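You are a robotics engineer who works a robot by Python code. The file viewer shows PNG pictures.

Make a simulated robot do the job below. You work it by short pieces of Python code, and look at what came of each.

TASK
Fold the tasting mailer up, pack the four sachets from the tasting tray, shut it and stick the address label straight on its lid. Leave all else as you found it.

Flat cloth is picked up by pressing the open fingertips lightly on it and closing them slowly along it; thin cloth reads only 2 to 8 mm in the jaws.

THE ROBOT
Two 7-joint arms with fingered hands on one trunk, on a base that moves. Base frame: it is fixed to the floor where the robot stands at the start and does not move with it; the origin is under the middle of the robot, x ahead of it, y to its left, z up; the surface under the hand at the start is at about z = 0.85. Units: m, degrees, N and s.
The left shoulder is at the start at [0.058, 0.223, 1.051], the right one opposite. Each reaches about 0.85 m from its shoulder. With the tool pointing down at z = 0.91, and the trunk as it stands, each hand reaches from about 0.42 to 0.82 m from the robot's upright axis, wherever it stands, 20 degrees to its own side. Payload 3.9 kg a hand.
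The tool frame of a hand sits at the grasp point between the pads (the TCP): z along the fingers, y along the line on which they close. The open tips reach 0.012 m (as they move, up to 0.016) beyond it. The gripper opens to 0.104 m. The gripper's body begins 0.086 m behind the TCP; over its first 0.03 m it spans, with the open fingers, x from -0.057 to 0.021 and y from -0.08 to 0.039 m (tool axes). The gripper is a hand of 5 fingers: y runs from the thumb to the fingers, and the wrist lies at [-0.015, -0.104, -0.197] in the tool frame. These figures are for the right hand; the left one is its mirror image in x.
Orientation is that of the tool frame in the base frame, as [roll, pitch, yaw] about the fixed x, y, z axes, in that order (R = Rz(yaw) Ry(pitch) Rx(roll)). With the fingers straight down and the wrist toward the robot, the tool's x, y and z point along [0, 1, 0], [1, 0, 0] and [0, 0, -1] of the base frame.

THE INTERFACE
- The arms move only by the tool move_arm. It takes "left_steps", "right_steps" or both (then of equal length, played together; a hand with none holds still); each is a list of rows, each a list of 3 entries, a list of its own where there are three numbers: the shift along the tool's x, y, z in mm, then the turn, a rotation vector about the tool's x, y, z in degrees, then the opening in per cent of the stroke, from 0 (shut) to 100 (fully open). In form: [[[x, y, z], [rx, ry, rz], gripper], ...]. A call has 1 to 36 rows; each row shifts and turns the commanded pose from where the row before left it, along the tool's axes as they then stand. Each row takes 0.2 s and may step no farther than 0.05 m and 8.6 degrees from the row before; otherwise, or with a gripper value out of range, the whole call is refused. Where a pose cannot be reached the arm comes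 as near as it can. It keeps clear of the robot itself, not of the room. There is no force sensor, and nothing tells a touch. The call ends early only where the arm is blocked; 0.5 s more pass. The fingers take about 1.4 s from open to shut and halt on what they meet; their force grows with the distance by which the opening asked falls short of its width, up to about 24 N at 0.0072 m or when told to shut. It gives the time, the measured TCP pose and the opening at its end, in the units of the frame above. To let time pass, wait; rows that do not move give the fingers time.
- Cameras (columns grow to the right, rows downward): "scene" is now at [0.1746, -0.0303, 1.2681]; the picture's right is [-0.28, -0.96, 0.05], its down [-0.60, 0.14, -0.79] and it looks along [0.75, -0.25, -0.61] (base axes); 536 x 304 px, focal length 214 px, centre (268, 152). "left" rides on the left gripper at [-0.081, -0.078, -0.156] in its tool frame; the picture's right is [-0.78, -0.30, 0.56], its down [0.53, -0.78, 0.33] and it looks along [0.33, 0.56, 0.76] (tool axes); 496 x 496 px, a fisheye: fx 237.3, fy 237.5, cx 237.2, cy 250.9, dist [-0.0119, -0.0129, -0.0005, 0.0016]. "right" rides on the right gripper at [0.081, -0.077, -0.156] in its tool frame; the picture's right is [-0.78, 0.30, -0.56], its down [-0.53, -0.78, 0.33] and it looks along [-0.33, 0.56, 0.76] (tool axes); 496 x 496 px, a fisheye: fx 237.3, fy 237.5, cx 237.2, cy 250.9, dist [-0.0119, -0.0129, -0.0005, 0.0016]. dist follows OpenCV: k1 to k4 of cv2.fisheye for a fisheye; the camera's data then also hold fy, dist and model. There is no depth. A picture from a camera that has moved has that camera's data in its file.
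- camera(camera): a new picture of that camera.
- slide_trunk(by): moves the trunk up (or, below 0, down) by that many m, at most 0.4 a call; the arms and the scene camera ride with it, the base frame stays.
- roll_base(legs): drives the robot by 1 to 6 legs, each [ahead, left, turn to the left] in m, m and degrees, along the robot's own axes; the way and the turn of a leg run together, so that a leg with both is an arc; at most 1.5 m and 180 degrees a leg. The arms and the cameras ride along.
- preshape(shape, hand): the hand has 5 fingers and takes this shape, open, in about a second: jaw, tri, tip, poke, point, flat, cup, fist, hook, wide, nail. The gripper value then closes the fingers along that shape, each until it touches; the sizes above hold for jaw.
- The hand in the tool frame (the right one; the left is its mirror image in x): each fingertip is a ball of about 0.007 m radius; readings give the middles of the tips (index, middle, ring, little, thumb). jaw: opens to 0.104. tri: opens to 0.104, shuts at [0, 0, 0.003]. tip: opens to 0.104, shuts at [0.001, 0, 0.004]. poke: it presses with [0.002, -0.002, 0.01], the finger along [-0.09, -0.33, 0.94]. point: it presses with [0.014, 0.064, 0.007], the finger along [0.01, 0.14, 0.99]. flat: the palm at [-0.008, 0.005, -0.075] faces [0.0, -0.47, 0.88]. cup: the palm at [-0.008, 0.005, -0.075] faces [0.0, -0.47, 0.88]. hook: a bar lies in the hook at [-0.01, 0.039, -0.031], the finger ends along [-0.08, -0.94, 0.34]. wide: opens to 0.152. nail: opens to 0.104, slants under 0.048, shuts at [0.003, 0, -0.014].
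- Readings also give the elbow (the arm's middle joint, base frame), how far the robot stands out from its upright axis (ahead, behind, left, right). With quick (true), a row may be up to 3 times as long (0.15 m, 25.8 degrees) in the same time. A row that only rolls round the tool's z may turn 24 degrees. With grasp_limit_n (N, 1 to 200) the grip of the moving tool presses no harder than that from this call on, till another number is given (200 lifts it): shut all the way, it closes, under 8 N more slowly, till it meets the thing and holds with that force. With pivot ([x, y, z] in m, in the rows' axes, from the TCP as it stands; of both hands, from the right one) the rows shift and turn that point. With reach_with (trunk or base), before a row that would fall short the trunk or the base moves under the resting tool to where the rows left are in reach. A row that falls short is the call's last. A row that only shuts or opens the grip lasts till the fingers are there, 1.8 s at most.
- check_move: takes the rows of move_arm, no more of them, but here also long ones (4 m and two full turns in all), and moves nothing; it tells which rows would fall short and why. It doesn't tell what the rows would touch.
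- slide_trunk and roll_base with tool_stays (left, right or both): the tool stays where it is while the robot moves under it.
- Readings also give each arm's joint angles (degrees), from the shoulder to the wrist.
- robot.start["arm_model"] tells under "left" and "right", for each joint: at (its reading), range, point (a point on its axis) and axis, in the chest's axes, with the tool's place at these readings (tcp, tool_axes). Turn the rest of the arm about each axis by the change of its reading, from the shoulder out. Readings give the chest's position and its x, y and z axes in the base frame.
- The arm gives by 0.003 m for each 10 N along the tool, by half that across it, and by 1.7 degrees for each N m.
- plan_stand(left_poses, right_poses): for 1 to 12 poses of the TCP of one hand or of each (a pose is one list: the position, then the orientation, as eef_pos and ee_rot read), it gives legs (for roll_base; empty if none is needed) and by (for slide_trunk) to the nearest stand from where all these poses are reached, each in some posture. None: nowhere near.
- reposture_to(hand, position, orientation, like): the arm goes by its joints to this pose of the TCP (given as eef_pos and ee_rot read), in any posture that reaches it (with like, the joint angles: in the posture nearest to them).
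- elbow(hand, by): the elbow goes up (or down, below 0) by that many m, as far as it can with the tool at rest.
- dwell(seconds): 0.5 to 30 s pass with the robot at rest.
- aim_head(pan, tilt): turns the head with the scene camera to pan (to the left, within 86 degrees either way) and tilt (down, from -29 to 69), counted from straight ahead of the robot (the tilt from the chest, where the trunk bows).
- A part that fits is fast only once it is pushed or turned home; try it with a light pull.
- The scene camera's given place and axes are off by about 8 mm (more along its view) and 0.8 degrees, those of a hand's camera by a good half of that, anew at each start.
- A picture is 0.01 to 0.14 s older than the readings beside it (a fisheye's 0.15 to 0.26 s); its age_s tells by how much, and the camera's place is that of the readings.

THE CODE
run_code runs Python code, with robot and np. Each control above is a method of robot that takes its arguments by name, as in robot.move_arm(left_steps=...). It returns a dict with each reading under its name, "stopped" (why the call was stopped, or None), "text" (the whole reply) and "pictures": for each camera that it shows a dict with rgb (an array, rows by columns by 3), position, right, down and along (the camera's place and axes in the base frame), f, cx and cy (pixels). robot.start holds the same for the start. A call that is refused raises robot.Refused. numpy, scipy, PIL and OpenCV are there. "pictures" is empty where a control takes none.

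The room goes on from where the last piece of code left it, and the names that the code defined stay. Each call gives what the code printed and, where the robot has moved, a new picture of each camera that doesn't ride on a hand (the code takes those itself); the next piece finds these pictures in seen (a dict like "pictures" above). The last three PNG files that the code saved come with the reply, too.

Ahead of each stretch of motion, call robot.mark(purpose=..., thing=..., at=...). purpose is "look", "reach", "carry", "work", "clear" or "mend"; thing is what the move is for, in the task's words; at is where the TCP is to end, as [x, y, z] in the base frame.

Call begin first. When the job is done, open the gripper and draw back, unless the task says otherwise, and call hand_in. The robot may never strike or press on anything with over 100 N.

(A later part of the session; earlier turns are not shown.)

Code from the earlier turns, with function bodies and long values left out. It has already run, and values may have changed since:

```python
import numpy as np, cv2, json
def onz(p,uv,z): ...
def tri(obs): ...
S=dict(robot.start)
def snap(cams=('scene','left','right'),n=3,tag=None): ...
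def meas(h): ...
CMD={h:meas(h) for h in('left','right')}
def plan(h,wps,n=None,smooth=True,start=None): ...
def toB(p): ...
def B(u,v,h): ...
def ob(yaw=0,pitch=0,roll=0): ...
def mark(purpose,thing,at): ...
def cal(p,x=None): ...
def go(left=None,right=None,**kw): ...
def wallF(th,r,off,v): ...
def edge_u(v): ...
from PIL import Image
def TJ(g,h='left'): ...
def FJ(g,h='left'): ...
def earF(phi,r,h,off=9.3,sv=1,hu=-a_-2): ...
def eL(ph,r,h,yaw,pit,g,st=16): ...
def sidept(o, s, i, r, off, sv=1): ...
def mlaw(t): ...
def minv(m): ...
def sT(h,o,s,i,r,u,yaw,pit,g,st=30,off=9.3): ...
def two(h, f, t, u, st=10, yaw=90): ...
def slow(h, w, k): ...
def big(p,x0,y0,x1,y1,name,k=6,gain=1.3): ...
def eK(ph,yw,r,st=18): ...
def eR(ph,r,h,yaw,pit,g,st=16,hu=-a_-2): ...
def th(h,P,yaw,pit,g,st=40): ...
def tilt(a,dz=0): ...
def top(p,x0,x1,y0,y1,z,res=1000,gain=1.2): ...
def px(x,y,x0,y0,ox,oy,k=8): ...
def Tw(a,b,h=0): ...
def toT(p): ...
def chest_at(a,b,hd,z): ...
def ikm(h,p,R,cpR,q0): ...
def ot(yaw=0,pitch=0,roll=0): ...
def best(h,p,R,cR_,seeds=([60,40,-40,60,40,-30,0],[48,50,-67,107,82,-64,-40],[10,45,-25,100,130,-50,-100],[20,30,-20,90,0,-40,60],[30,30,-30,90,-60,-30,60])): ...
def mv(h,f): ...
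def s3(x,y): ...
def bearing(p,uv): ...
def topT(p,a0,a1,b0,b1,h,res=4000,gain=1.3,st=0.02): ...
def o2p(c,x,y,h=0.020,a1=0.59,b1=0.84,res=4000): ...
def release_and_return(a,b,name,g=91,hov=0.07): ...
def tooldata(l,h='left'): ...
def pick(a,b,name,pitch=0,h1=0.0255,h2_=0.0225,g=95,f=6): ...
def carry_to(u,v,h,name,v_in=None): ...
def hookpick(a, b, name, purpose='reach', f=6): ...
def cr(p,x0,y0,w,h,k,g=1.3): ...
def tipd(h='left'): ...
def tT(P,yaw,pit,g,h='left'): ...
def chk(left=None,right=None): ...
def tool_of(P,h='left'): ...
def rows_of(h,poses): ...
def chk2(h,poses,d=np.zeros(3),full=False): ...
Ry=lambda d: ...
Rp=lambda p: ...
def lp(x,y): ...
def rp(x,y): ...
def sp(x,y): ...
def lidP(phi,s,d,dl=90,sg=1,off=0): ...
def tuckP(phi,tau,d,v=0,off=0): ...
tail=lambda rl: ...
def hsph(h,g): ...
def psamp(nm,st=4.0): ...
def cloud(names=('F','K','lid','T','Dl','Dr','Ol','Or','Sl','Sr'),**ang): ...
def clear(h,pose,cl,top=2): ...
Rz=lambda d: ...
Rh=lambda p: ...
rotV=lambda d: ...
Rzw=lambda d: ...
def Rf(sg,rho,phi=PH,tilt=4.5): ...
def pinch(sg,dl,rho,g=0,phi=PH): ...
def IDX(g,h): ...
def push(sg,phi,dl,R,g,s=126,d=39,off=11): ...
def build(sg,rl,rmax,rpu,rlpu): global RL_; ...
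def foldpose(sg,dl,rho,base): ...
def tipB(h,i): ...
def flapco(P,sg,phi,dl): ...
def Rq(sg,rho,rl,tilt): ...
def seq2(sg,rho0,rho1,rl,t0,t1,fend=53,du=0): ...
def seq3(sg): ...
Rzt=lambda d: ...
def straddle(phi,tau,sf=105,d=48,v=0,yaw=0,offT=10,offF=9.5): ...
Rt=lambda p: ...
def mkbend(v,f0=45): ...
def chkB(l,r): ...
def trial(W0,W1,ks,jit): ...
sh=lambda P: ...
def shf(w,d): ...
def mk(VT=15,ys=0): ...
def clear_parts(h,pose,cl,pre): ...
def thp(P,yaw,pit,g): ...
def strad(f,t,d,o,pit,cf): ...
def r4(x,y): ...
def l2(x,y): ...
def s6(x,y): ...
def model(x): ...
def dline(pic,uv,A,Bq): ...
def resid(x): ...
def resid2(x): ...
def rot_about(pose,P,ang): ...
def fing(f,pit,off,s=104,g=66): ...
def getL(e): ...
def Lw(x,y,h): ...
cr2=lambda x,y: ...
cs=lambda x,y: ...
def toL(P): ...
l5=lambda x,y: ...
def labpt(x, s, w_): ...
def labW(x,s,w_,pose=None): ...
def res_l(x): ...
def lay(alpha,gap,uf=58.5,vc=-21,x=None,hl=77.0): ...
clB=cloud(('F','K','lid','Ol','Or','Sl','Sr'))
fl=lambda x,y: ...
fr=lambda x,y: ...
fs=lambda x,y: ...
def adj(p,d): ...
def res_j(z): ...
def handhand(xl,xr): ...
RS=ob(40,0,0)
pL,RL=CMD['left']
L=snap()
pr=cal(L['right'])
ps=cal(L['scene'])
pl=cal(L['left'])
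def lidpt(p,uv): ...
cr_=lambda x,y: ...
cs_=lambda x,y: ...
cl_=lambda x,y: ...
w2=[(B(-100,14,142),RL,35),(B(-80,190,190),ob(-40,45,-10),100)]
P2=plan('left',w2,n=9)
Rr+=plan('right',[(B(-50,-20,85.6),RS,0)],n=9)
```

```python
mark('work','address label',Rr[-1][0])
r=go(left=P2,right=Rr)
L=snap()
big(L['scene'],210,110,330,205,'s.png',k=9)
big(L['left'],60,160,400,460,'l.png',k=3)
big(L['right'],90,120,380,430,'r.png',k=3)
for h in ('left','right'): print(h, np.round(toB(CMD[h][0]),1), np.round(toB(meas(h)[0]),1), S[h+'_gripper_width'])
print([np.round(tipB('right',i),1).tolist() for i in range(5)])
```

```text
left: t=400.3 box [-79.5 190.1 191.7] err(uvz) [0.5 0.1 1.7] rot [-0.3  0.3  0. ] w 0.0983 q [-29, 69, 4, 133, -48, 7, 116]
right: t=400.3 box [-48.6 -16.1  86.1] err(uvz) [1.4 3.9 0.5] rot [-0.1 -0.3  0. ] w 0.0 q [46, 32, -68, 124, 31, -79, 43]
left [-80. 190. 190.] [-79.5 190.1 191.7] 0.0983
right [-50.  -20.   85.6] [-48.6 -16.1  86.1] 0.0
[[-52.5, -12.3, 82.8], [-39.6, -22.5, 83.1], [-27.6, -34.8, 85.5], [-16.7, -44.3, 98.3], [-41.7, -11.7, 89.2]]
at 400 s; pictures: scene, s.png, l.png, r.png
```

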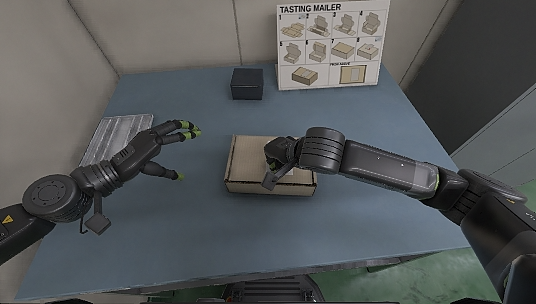

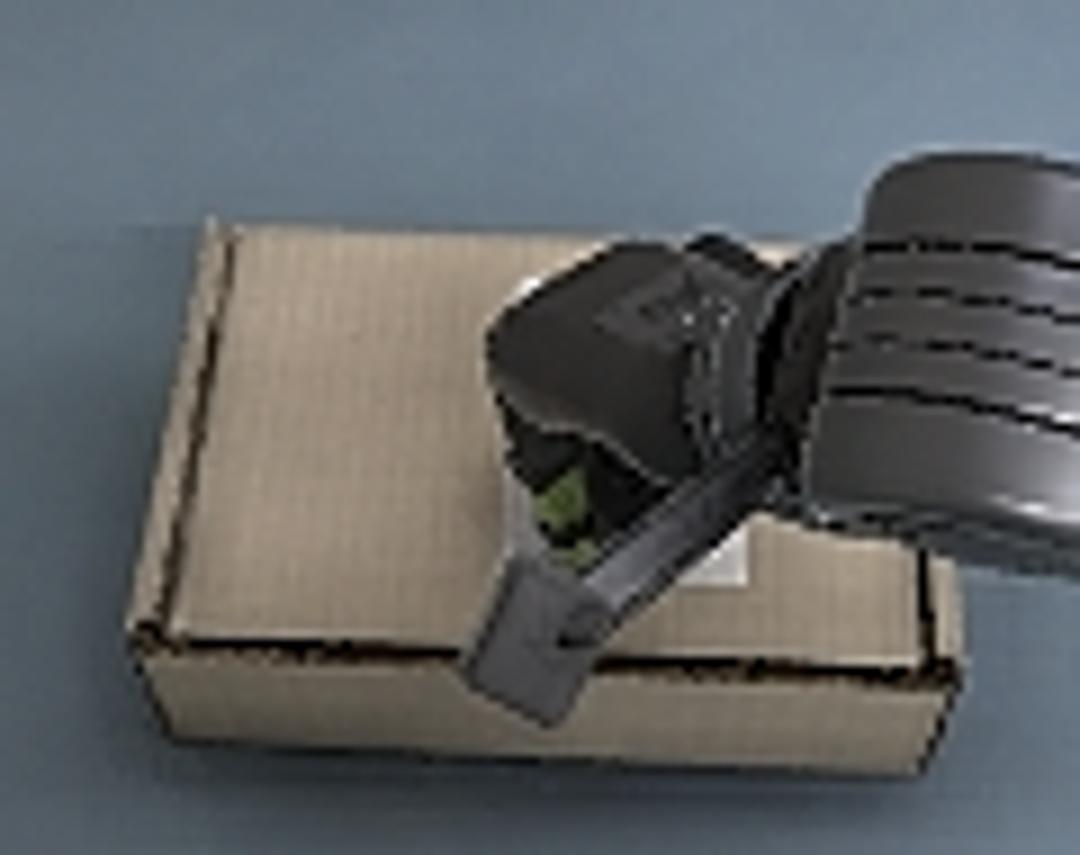

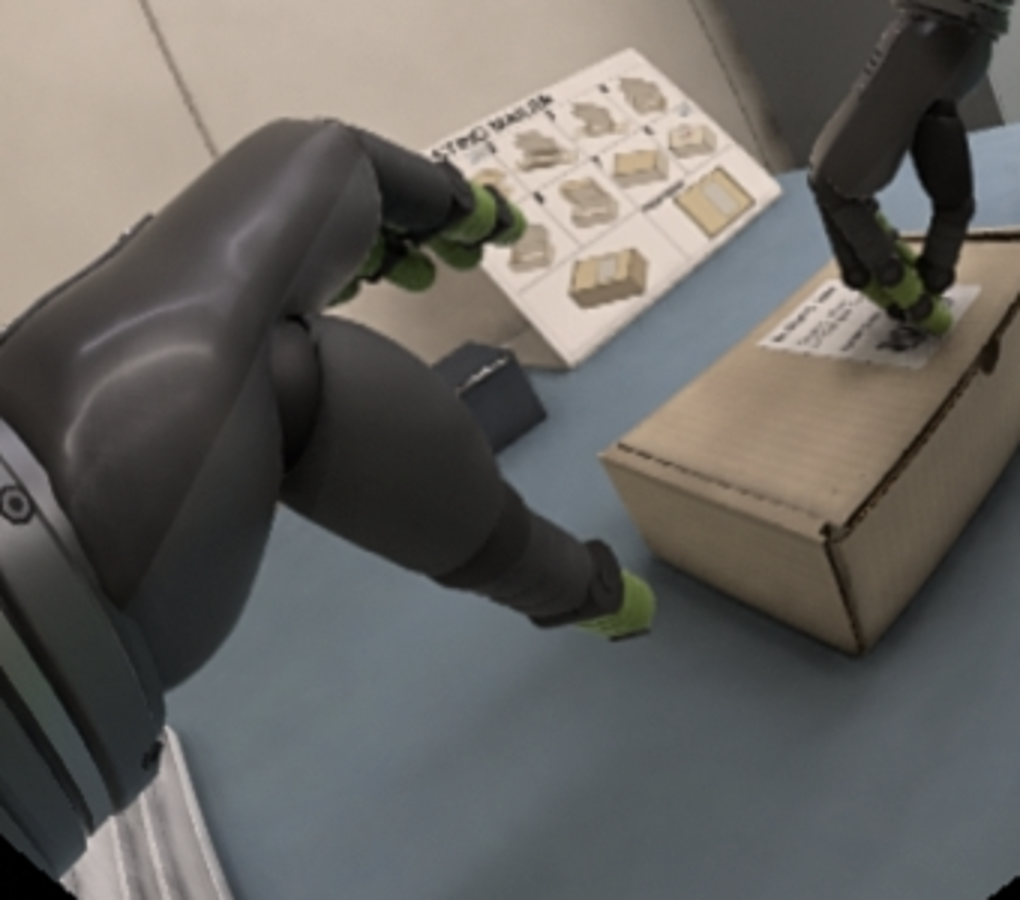

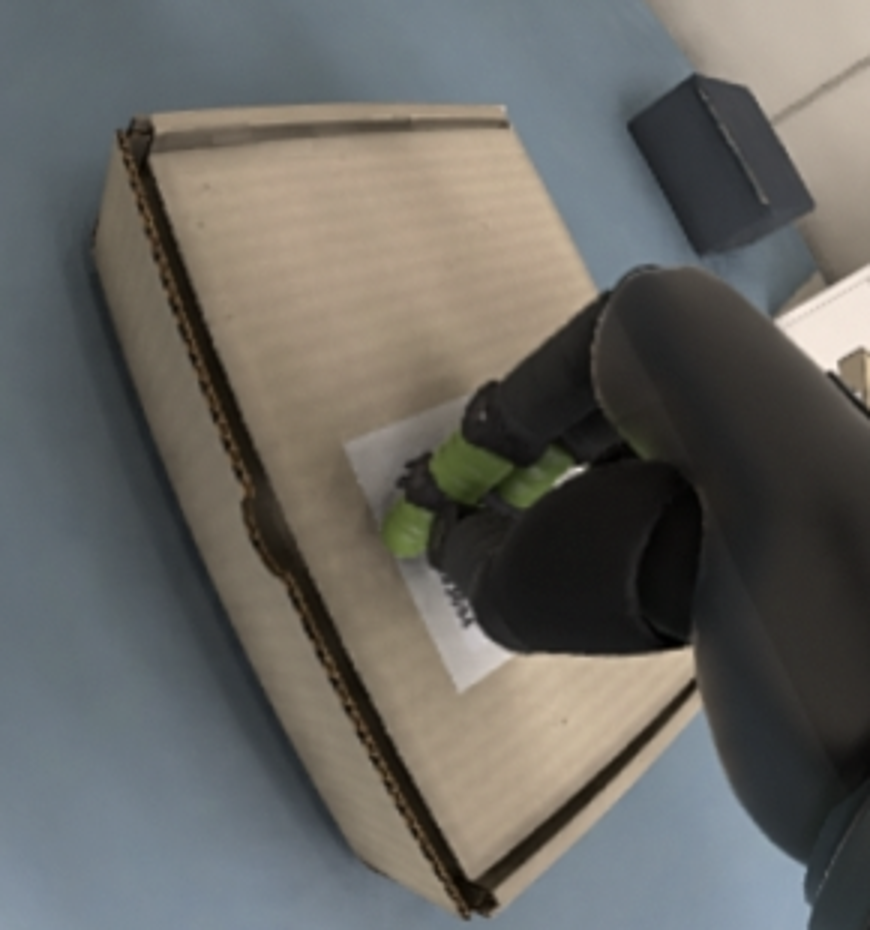

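```python
pr=cal(L['right']); ps=cal(L['scene']); pl=cal(L['left'])
cr_=lambda x,y:(90+x/3-0.5,120+y/3-0.5); cl_=lambda x,y:(60+x/3-0.5,160+y/3-0.5)
for nm,obs in (('near-left',[(pr,cr_(343,444)),(pl,cl_(921,369))]),('near-right',[(pr,cr_(460,693)),(pl,cl_(981,286)),(ps,cs_(748,586))]),('box FL top',[(pr,cr_(117,131)),(pl,cl_(826,541)),(ps,cs_(127,632))]),('box BL top',[(pr,cr_(505,106)),(pl,cl_(598,456)),(ps,cs_(207,218))])):
    X,e=tri(obs); print(nm,np.round(toB(X),1),e)
w=[(B(-44,-45,84.6),RS,0),(B(42,-45,86.6),RS,0),(B(42,2,86.6),RS,0),(B(-46,2,84.2),RS,0)]
R2=slow('right',w,[2,6,4,6])
print(chk2('right',R2))
```

```text
near-left [-55.1  15.4  76.2] [array([-0.9,  0.7]), array([-0.6, -0.2])]
near-right [-53.5 -59.5  76.7] [array([-0.8, -0.3]), array([ 0.3, -0. ]), array([ 0.1, -0.3])]
box FL top [-84.9 124.3  77.5] [array([ 2.5, -2.5]), array([0.6, 0.6]), array([0.4, 0.7])]
box BL top [ 78.3 128.   79.1] [array([-1.1,  0.1]), array([-0.5, -0.4]), array([ 0.2, -0.1])]
every row is in reach
at 400 s; pictures: scene
```

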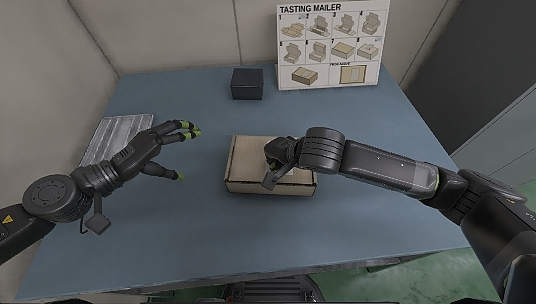

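```python
mark('work','address label',R2[-1][0])
r=go(right=R2)
L=snap()
big(L['scene'],210,110,330,205,'s.png',k=9)
big(L['left'],240,210,420,400,'l.png',k=5)
big(L['right'],90,120,380,430,'r.png',k=3)
print([np.round(tipB('right',i),1).tolist() for i in range(5)])
```

```text
right: t=404.3 box [-44.7   6.2  86.2] err(uvz) [1.3 4.2 2. ] rot [-0.1 -0.6  0.1] w 0.0 q [48, 28, -70, 121, 30, -80, 44]
[[-48.5, 10.0, 82.8], [-35.6, -0.2, 83.2], [-23.6, -12.4, 85.7], [-12.7, -21.9, 98.6], [-37.8, 10.6, 89.4]]
at 404 s; pictures: scene, s.png, l.png, r.png
```

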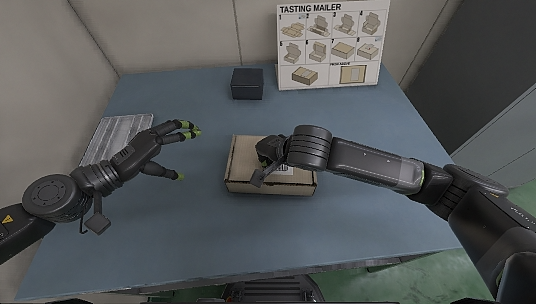

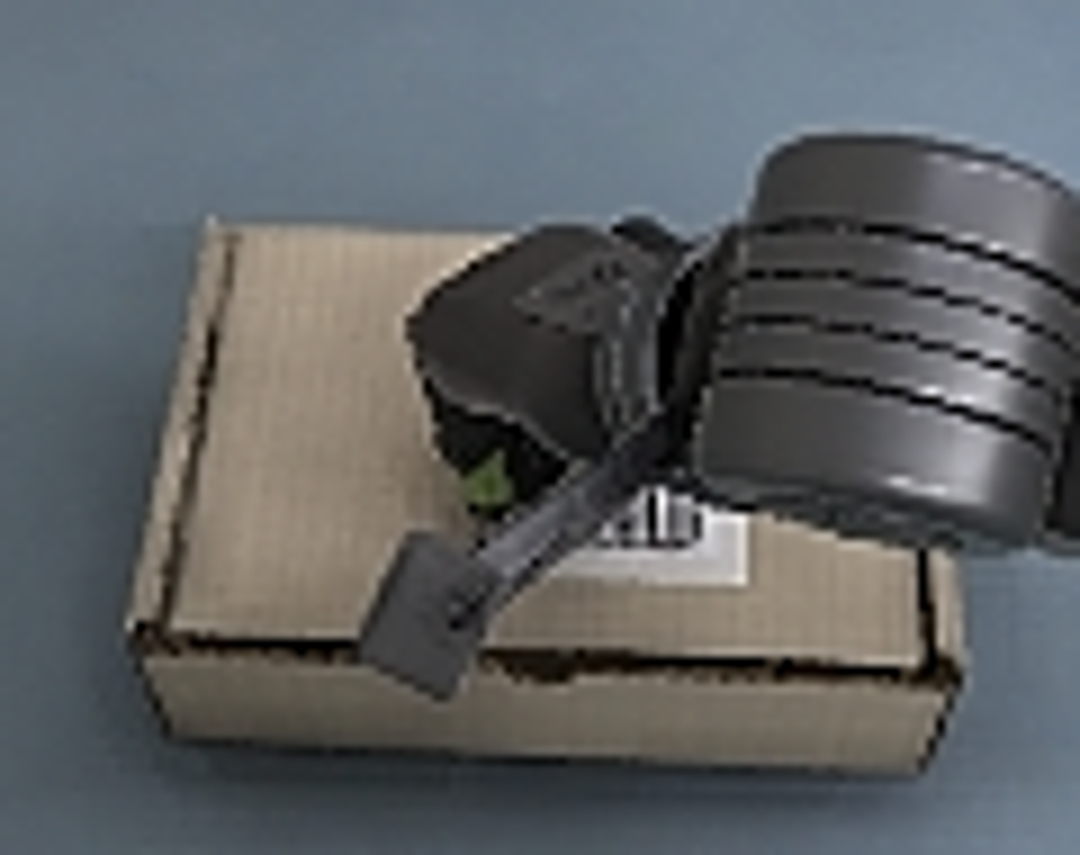

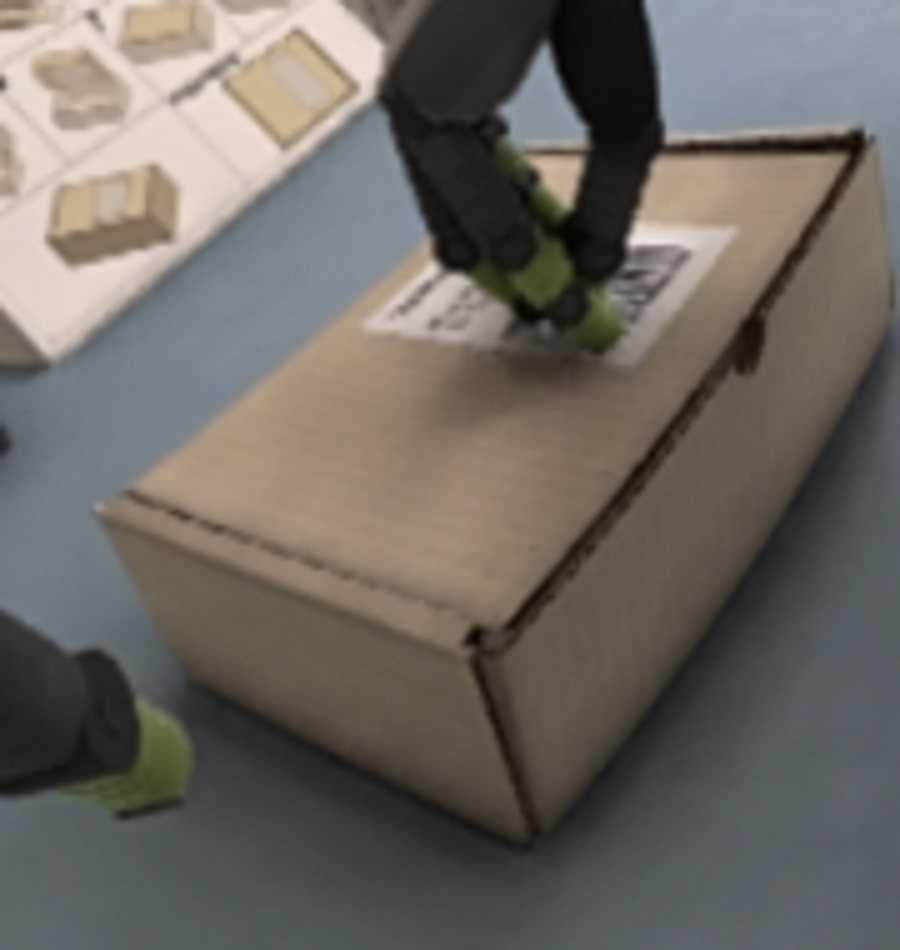

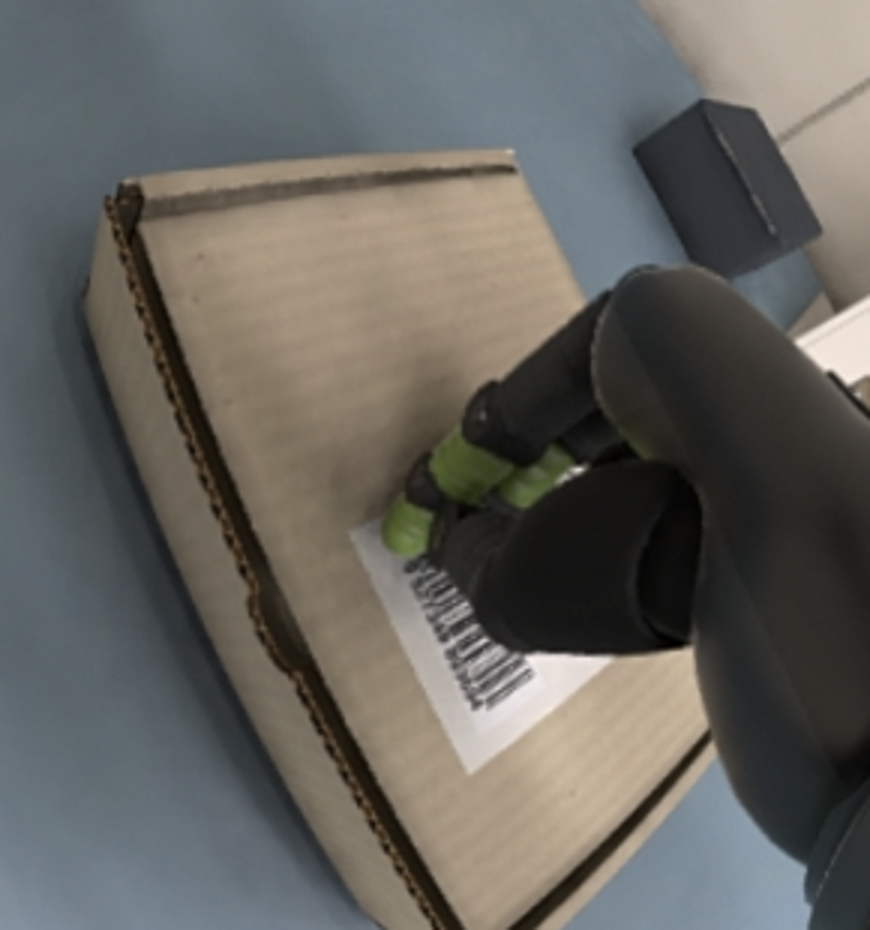

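```python
R3=slow('right',[(B(-4,-19,83.7),RS,0),(B(-4,-19,83.7),RS,0)],[4,2]) if False else plan('right',[(B(-4,-19,83.7),RS,0)],n=4)
R3+= [R3[-1]]*2
R4=plan('right',[(B(-4,-20,112),RS,0)],n=2,start=R3[-1])
R4+=plan('right',[(B(-10,-60,160),ob(42,12,0),45),(B(-40,-200,200),ob(50,35,5),100)],start=R4[-1],n=8)
for x in R4: print(np.round(toB(x[0]),0),round(x[2]),clear('right',x,clB,1))
print(chk2('right',R3+R4))
```

```text
[ -4. -20.  98.] 0 [(7.6, 'lid', 'mid_d')]
[ -4. -20. 112.] 0 [(21.8, 'lid', 'mid_d')]
[ -4. -26. 127.] 13 [(37.2, 'lid', 'th_d')]
[ -6. -37. 141.] 25 [(49.7, 'lid', 'th_d')]
[ -9. -51. 154.] 38 [(60.1, 'lid', 'th_d')]
[-11. -68. 165.] 51 [(67.8, 'lid', 'th_d')]
[-16. -92. 175.] 63 [(68.9, 'Sr', 'th_d')]
[ -23. -123.  185.] 75 [(77.2, 'Sr', 'th_d')]
[ -31. -159.  193.] 88 [(98.0, 'Sr', 'th_d')]
[ -40. -200.  200.] 100 [(128.7, 'Or', 'th_d')]
every row is in reach
at 404 s; pictures: scene
```

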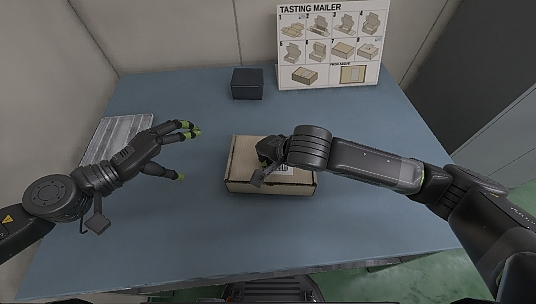

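```python
mark('work','address label',R3[-1][0])
r=go(right=R3)
mark('clear','address label',R4[-1][0])
r=go(right=R4)
L=snap()
big(L['scene'],210,110,330,205,'s.png',k=9)
big(L['left'],240,210,420,400,'l.png',k=5)
big(L['right'],60,180,300,440,'r.png',k=4)
```

```text
right: t=405.6 box [ -3.6 -14.7  87.9] err(uvz) [0.4 4.3 4.2] rot [-0.  -0.3  0.1] w 0.0 q [50, 30, -67, 116, 36, -74, 38]
right: t=410.1 box [ -36.1 -198.4  198.6] err(uvz) [ 3.9  1.6 -1.4] rot [-0.  -0.4  0.2] w 0.1036 q [-14, 57, 8, 133, 86, -36, -21]
at 410 s; pictures: scene, s.png, l.png, r.png
```

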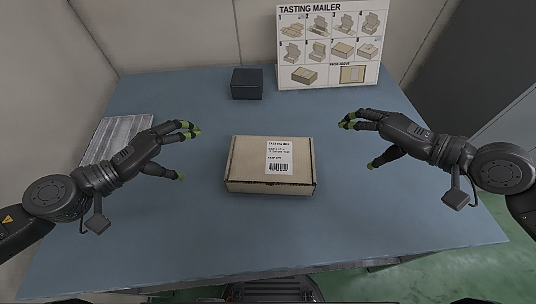

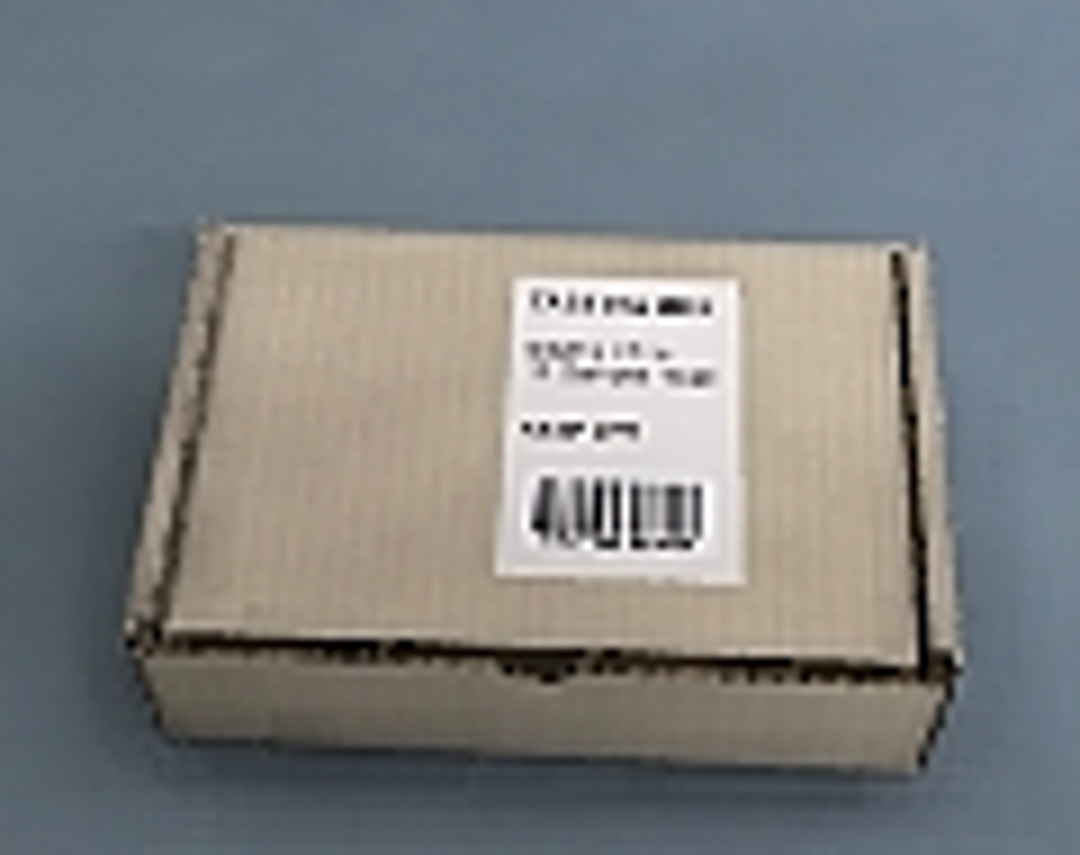

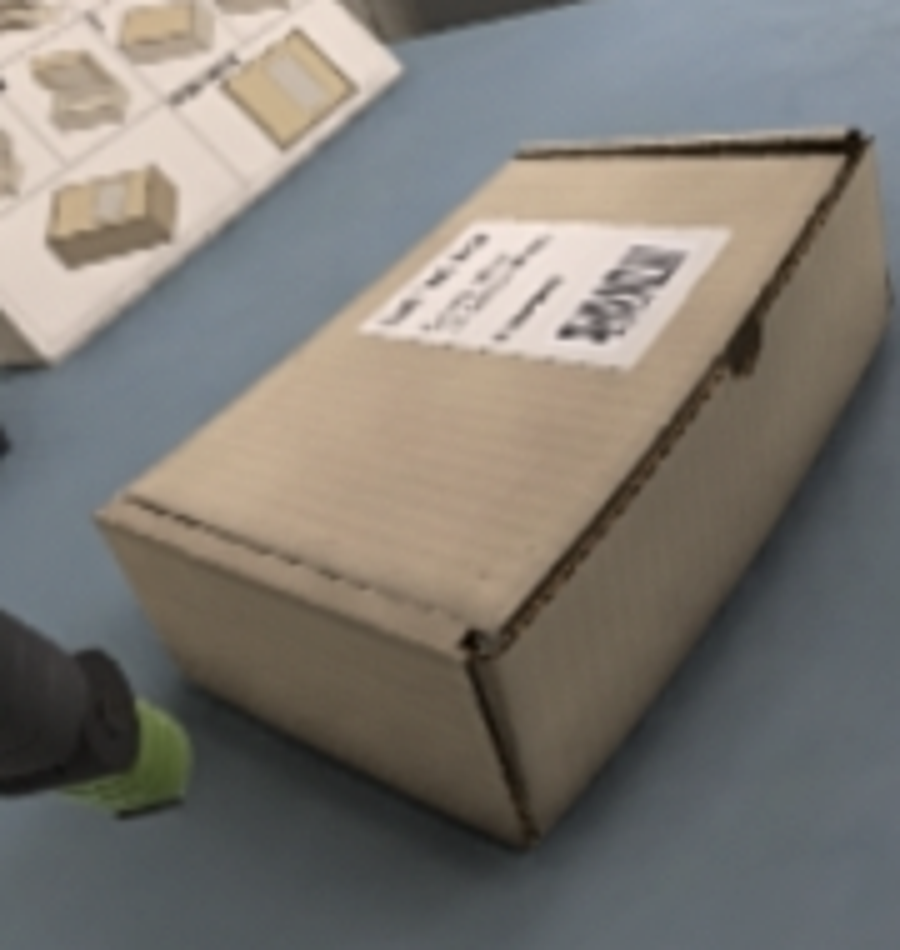

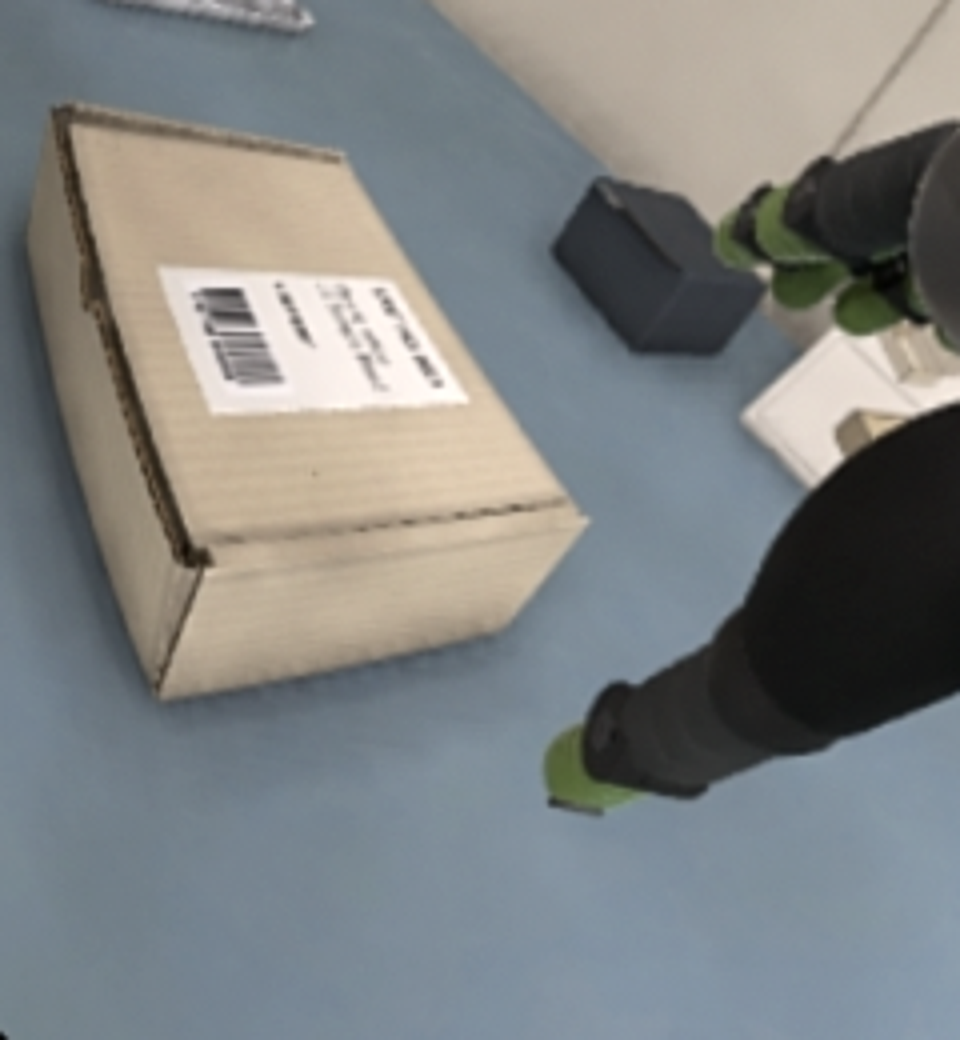

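```python
pr=cal(L['right']); ps=cal(L['scene']); pl=cal(L['left'])
cr_=lambda x,y:(60+x/4-0.5,180+y/4-0.5); cl_=lambda x,y:(240+x/5-0.5,210+y/5-0.5)
Q={}
for nm,a,b_,c in (('FL',(515,276),(359,330),(390,280)),('FR',(739,280),(473,218),(470,403)),('NR',(748,586),(731,229),(212,415)),('NL',(494,575),(631,372),(157,266)),
                  ('boxFL',(127,632),(470,657),(52,107)),('boxFR',(964,662),(874,136),(203,572)),('boxBL',(207,218),(93,516),(345,150))):
    X,e=tri([(ps,cs_(*a)),(pl,cl_(*b_)),(pr,cr_(*c))]); Q[nm]=toB(X); print(nm,np.round(Q[nm],1),e)
ang=lambda a,b:np.degrees(np.arctan2(*(Q[a]-Q[b])[[1,0]]))
print('label long edges',ang('FL','NL'),ang('FR','NR'),'short',ang('FL','FR')-90,ang('NL','NR')-90)
print('box',ang('boxBL','boxFL'),ang('boxFL','boxFR')-90)
s0=robot.start['pictures']['scene']['rgb']
Image.fromarray(np.vstack([s0,L['scene']['rgb']])).resize((536*2,608*2),Image.LANCZOS).save('cmp.png')
Image.fromarray(np.hstack([L['left']['rgb'],L['right']['rgb']])).resize((1488,744),Image.LANCZOS).save('hands.png')
```

```text
FL [58.2 18.2 79.4] [array([ 0.3, -0.1]), array([-0.3,  0.2]), array([-0.3, -0.2])]
FR [ 61.7 -57.1  79.4] [array([ 0.3, -0.2]), array([0.4, 0.5]), array([ 0. , -0.6])]
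NR [-52.4 -60.3  74.8] [array([-0. , -0.6]), array([0.7, 0.3]), array([-0.2, -0. ])]
NL [-54.5  16.4  74.5] [array([ 0.2, -0.2]), array([-0.5,  0. ]), array([-0.8,  0.1])]
boxFL [-84.  124.4  76. ] [array([0.2, 0.4]), array([1. , 1.2]), array([ 1.3, -0.9])]
boxFR [ -79.4 -123.7   76.5] [array([0. , 0.9]), array([-2. , -0.9]), array([-1.2,  1. ])]
boxBL [ 79.  128.2  78.1] [array([-0. , -0.2]), array([-0.4, -0.6]), array([-0.7,  0.5])]
label long edges 0.9147120185189067 1.6257873639073206 short 2.6688040283984975 1.5731798162073432
box 1.3468260668154588 1.0584106501539026
at 410 s; pictures: cmp.png, hands.png
```

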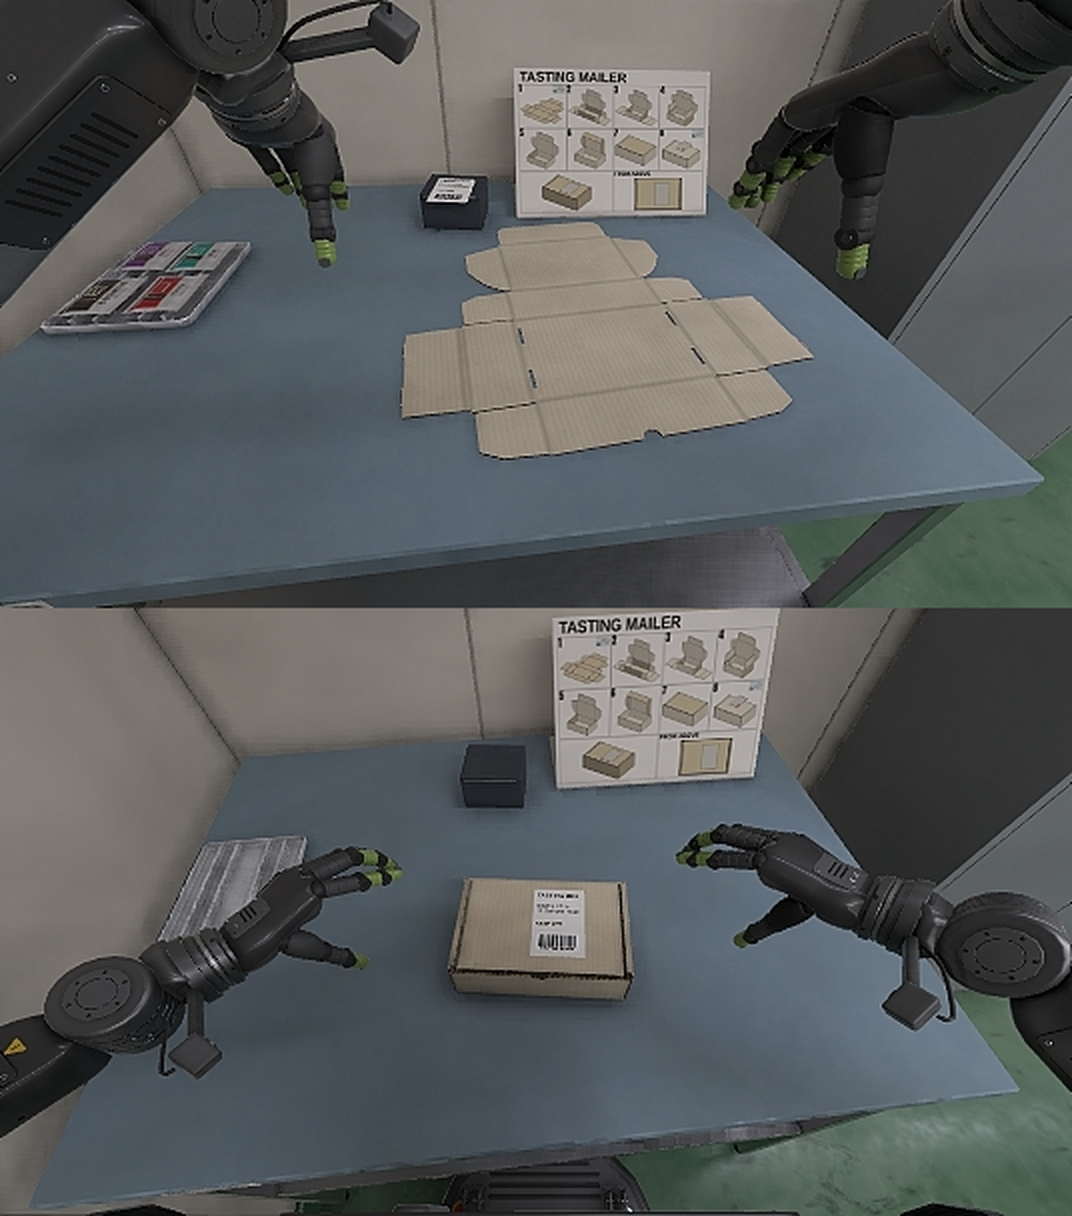

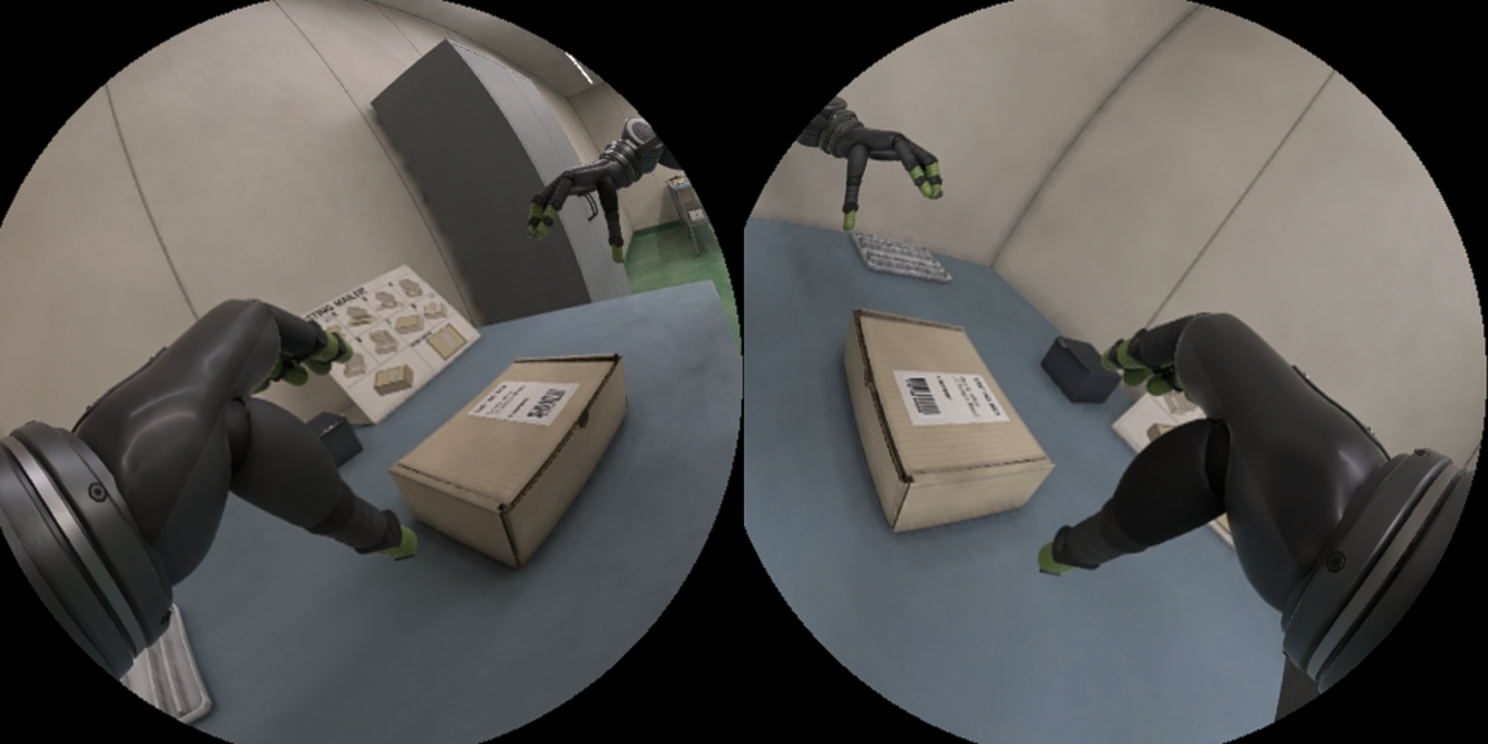

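Request:
hand_in()

```text
Handed in.
```

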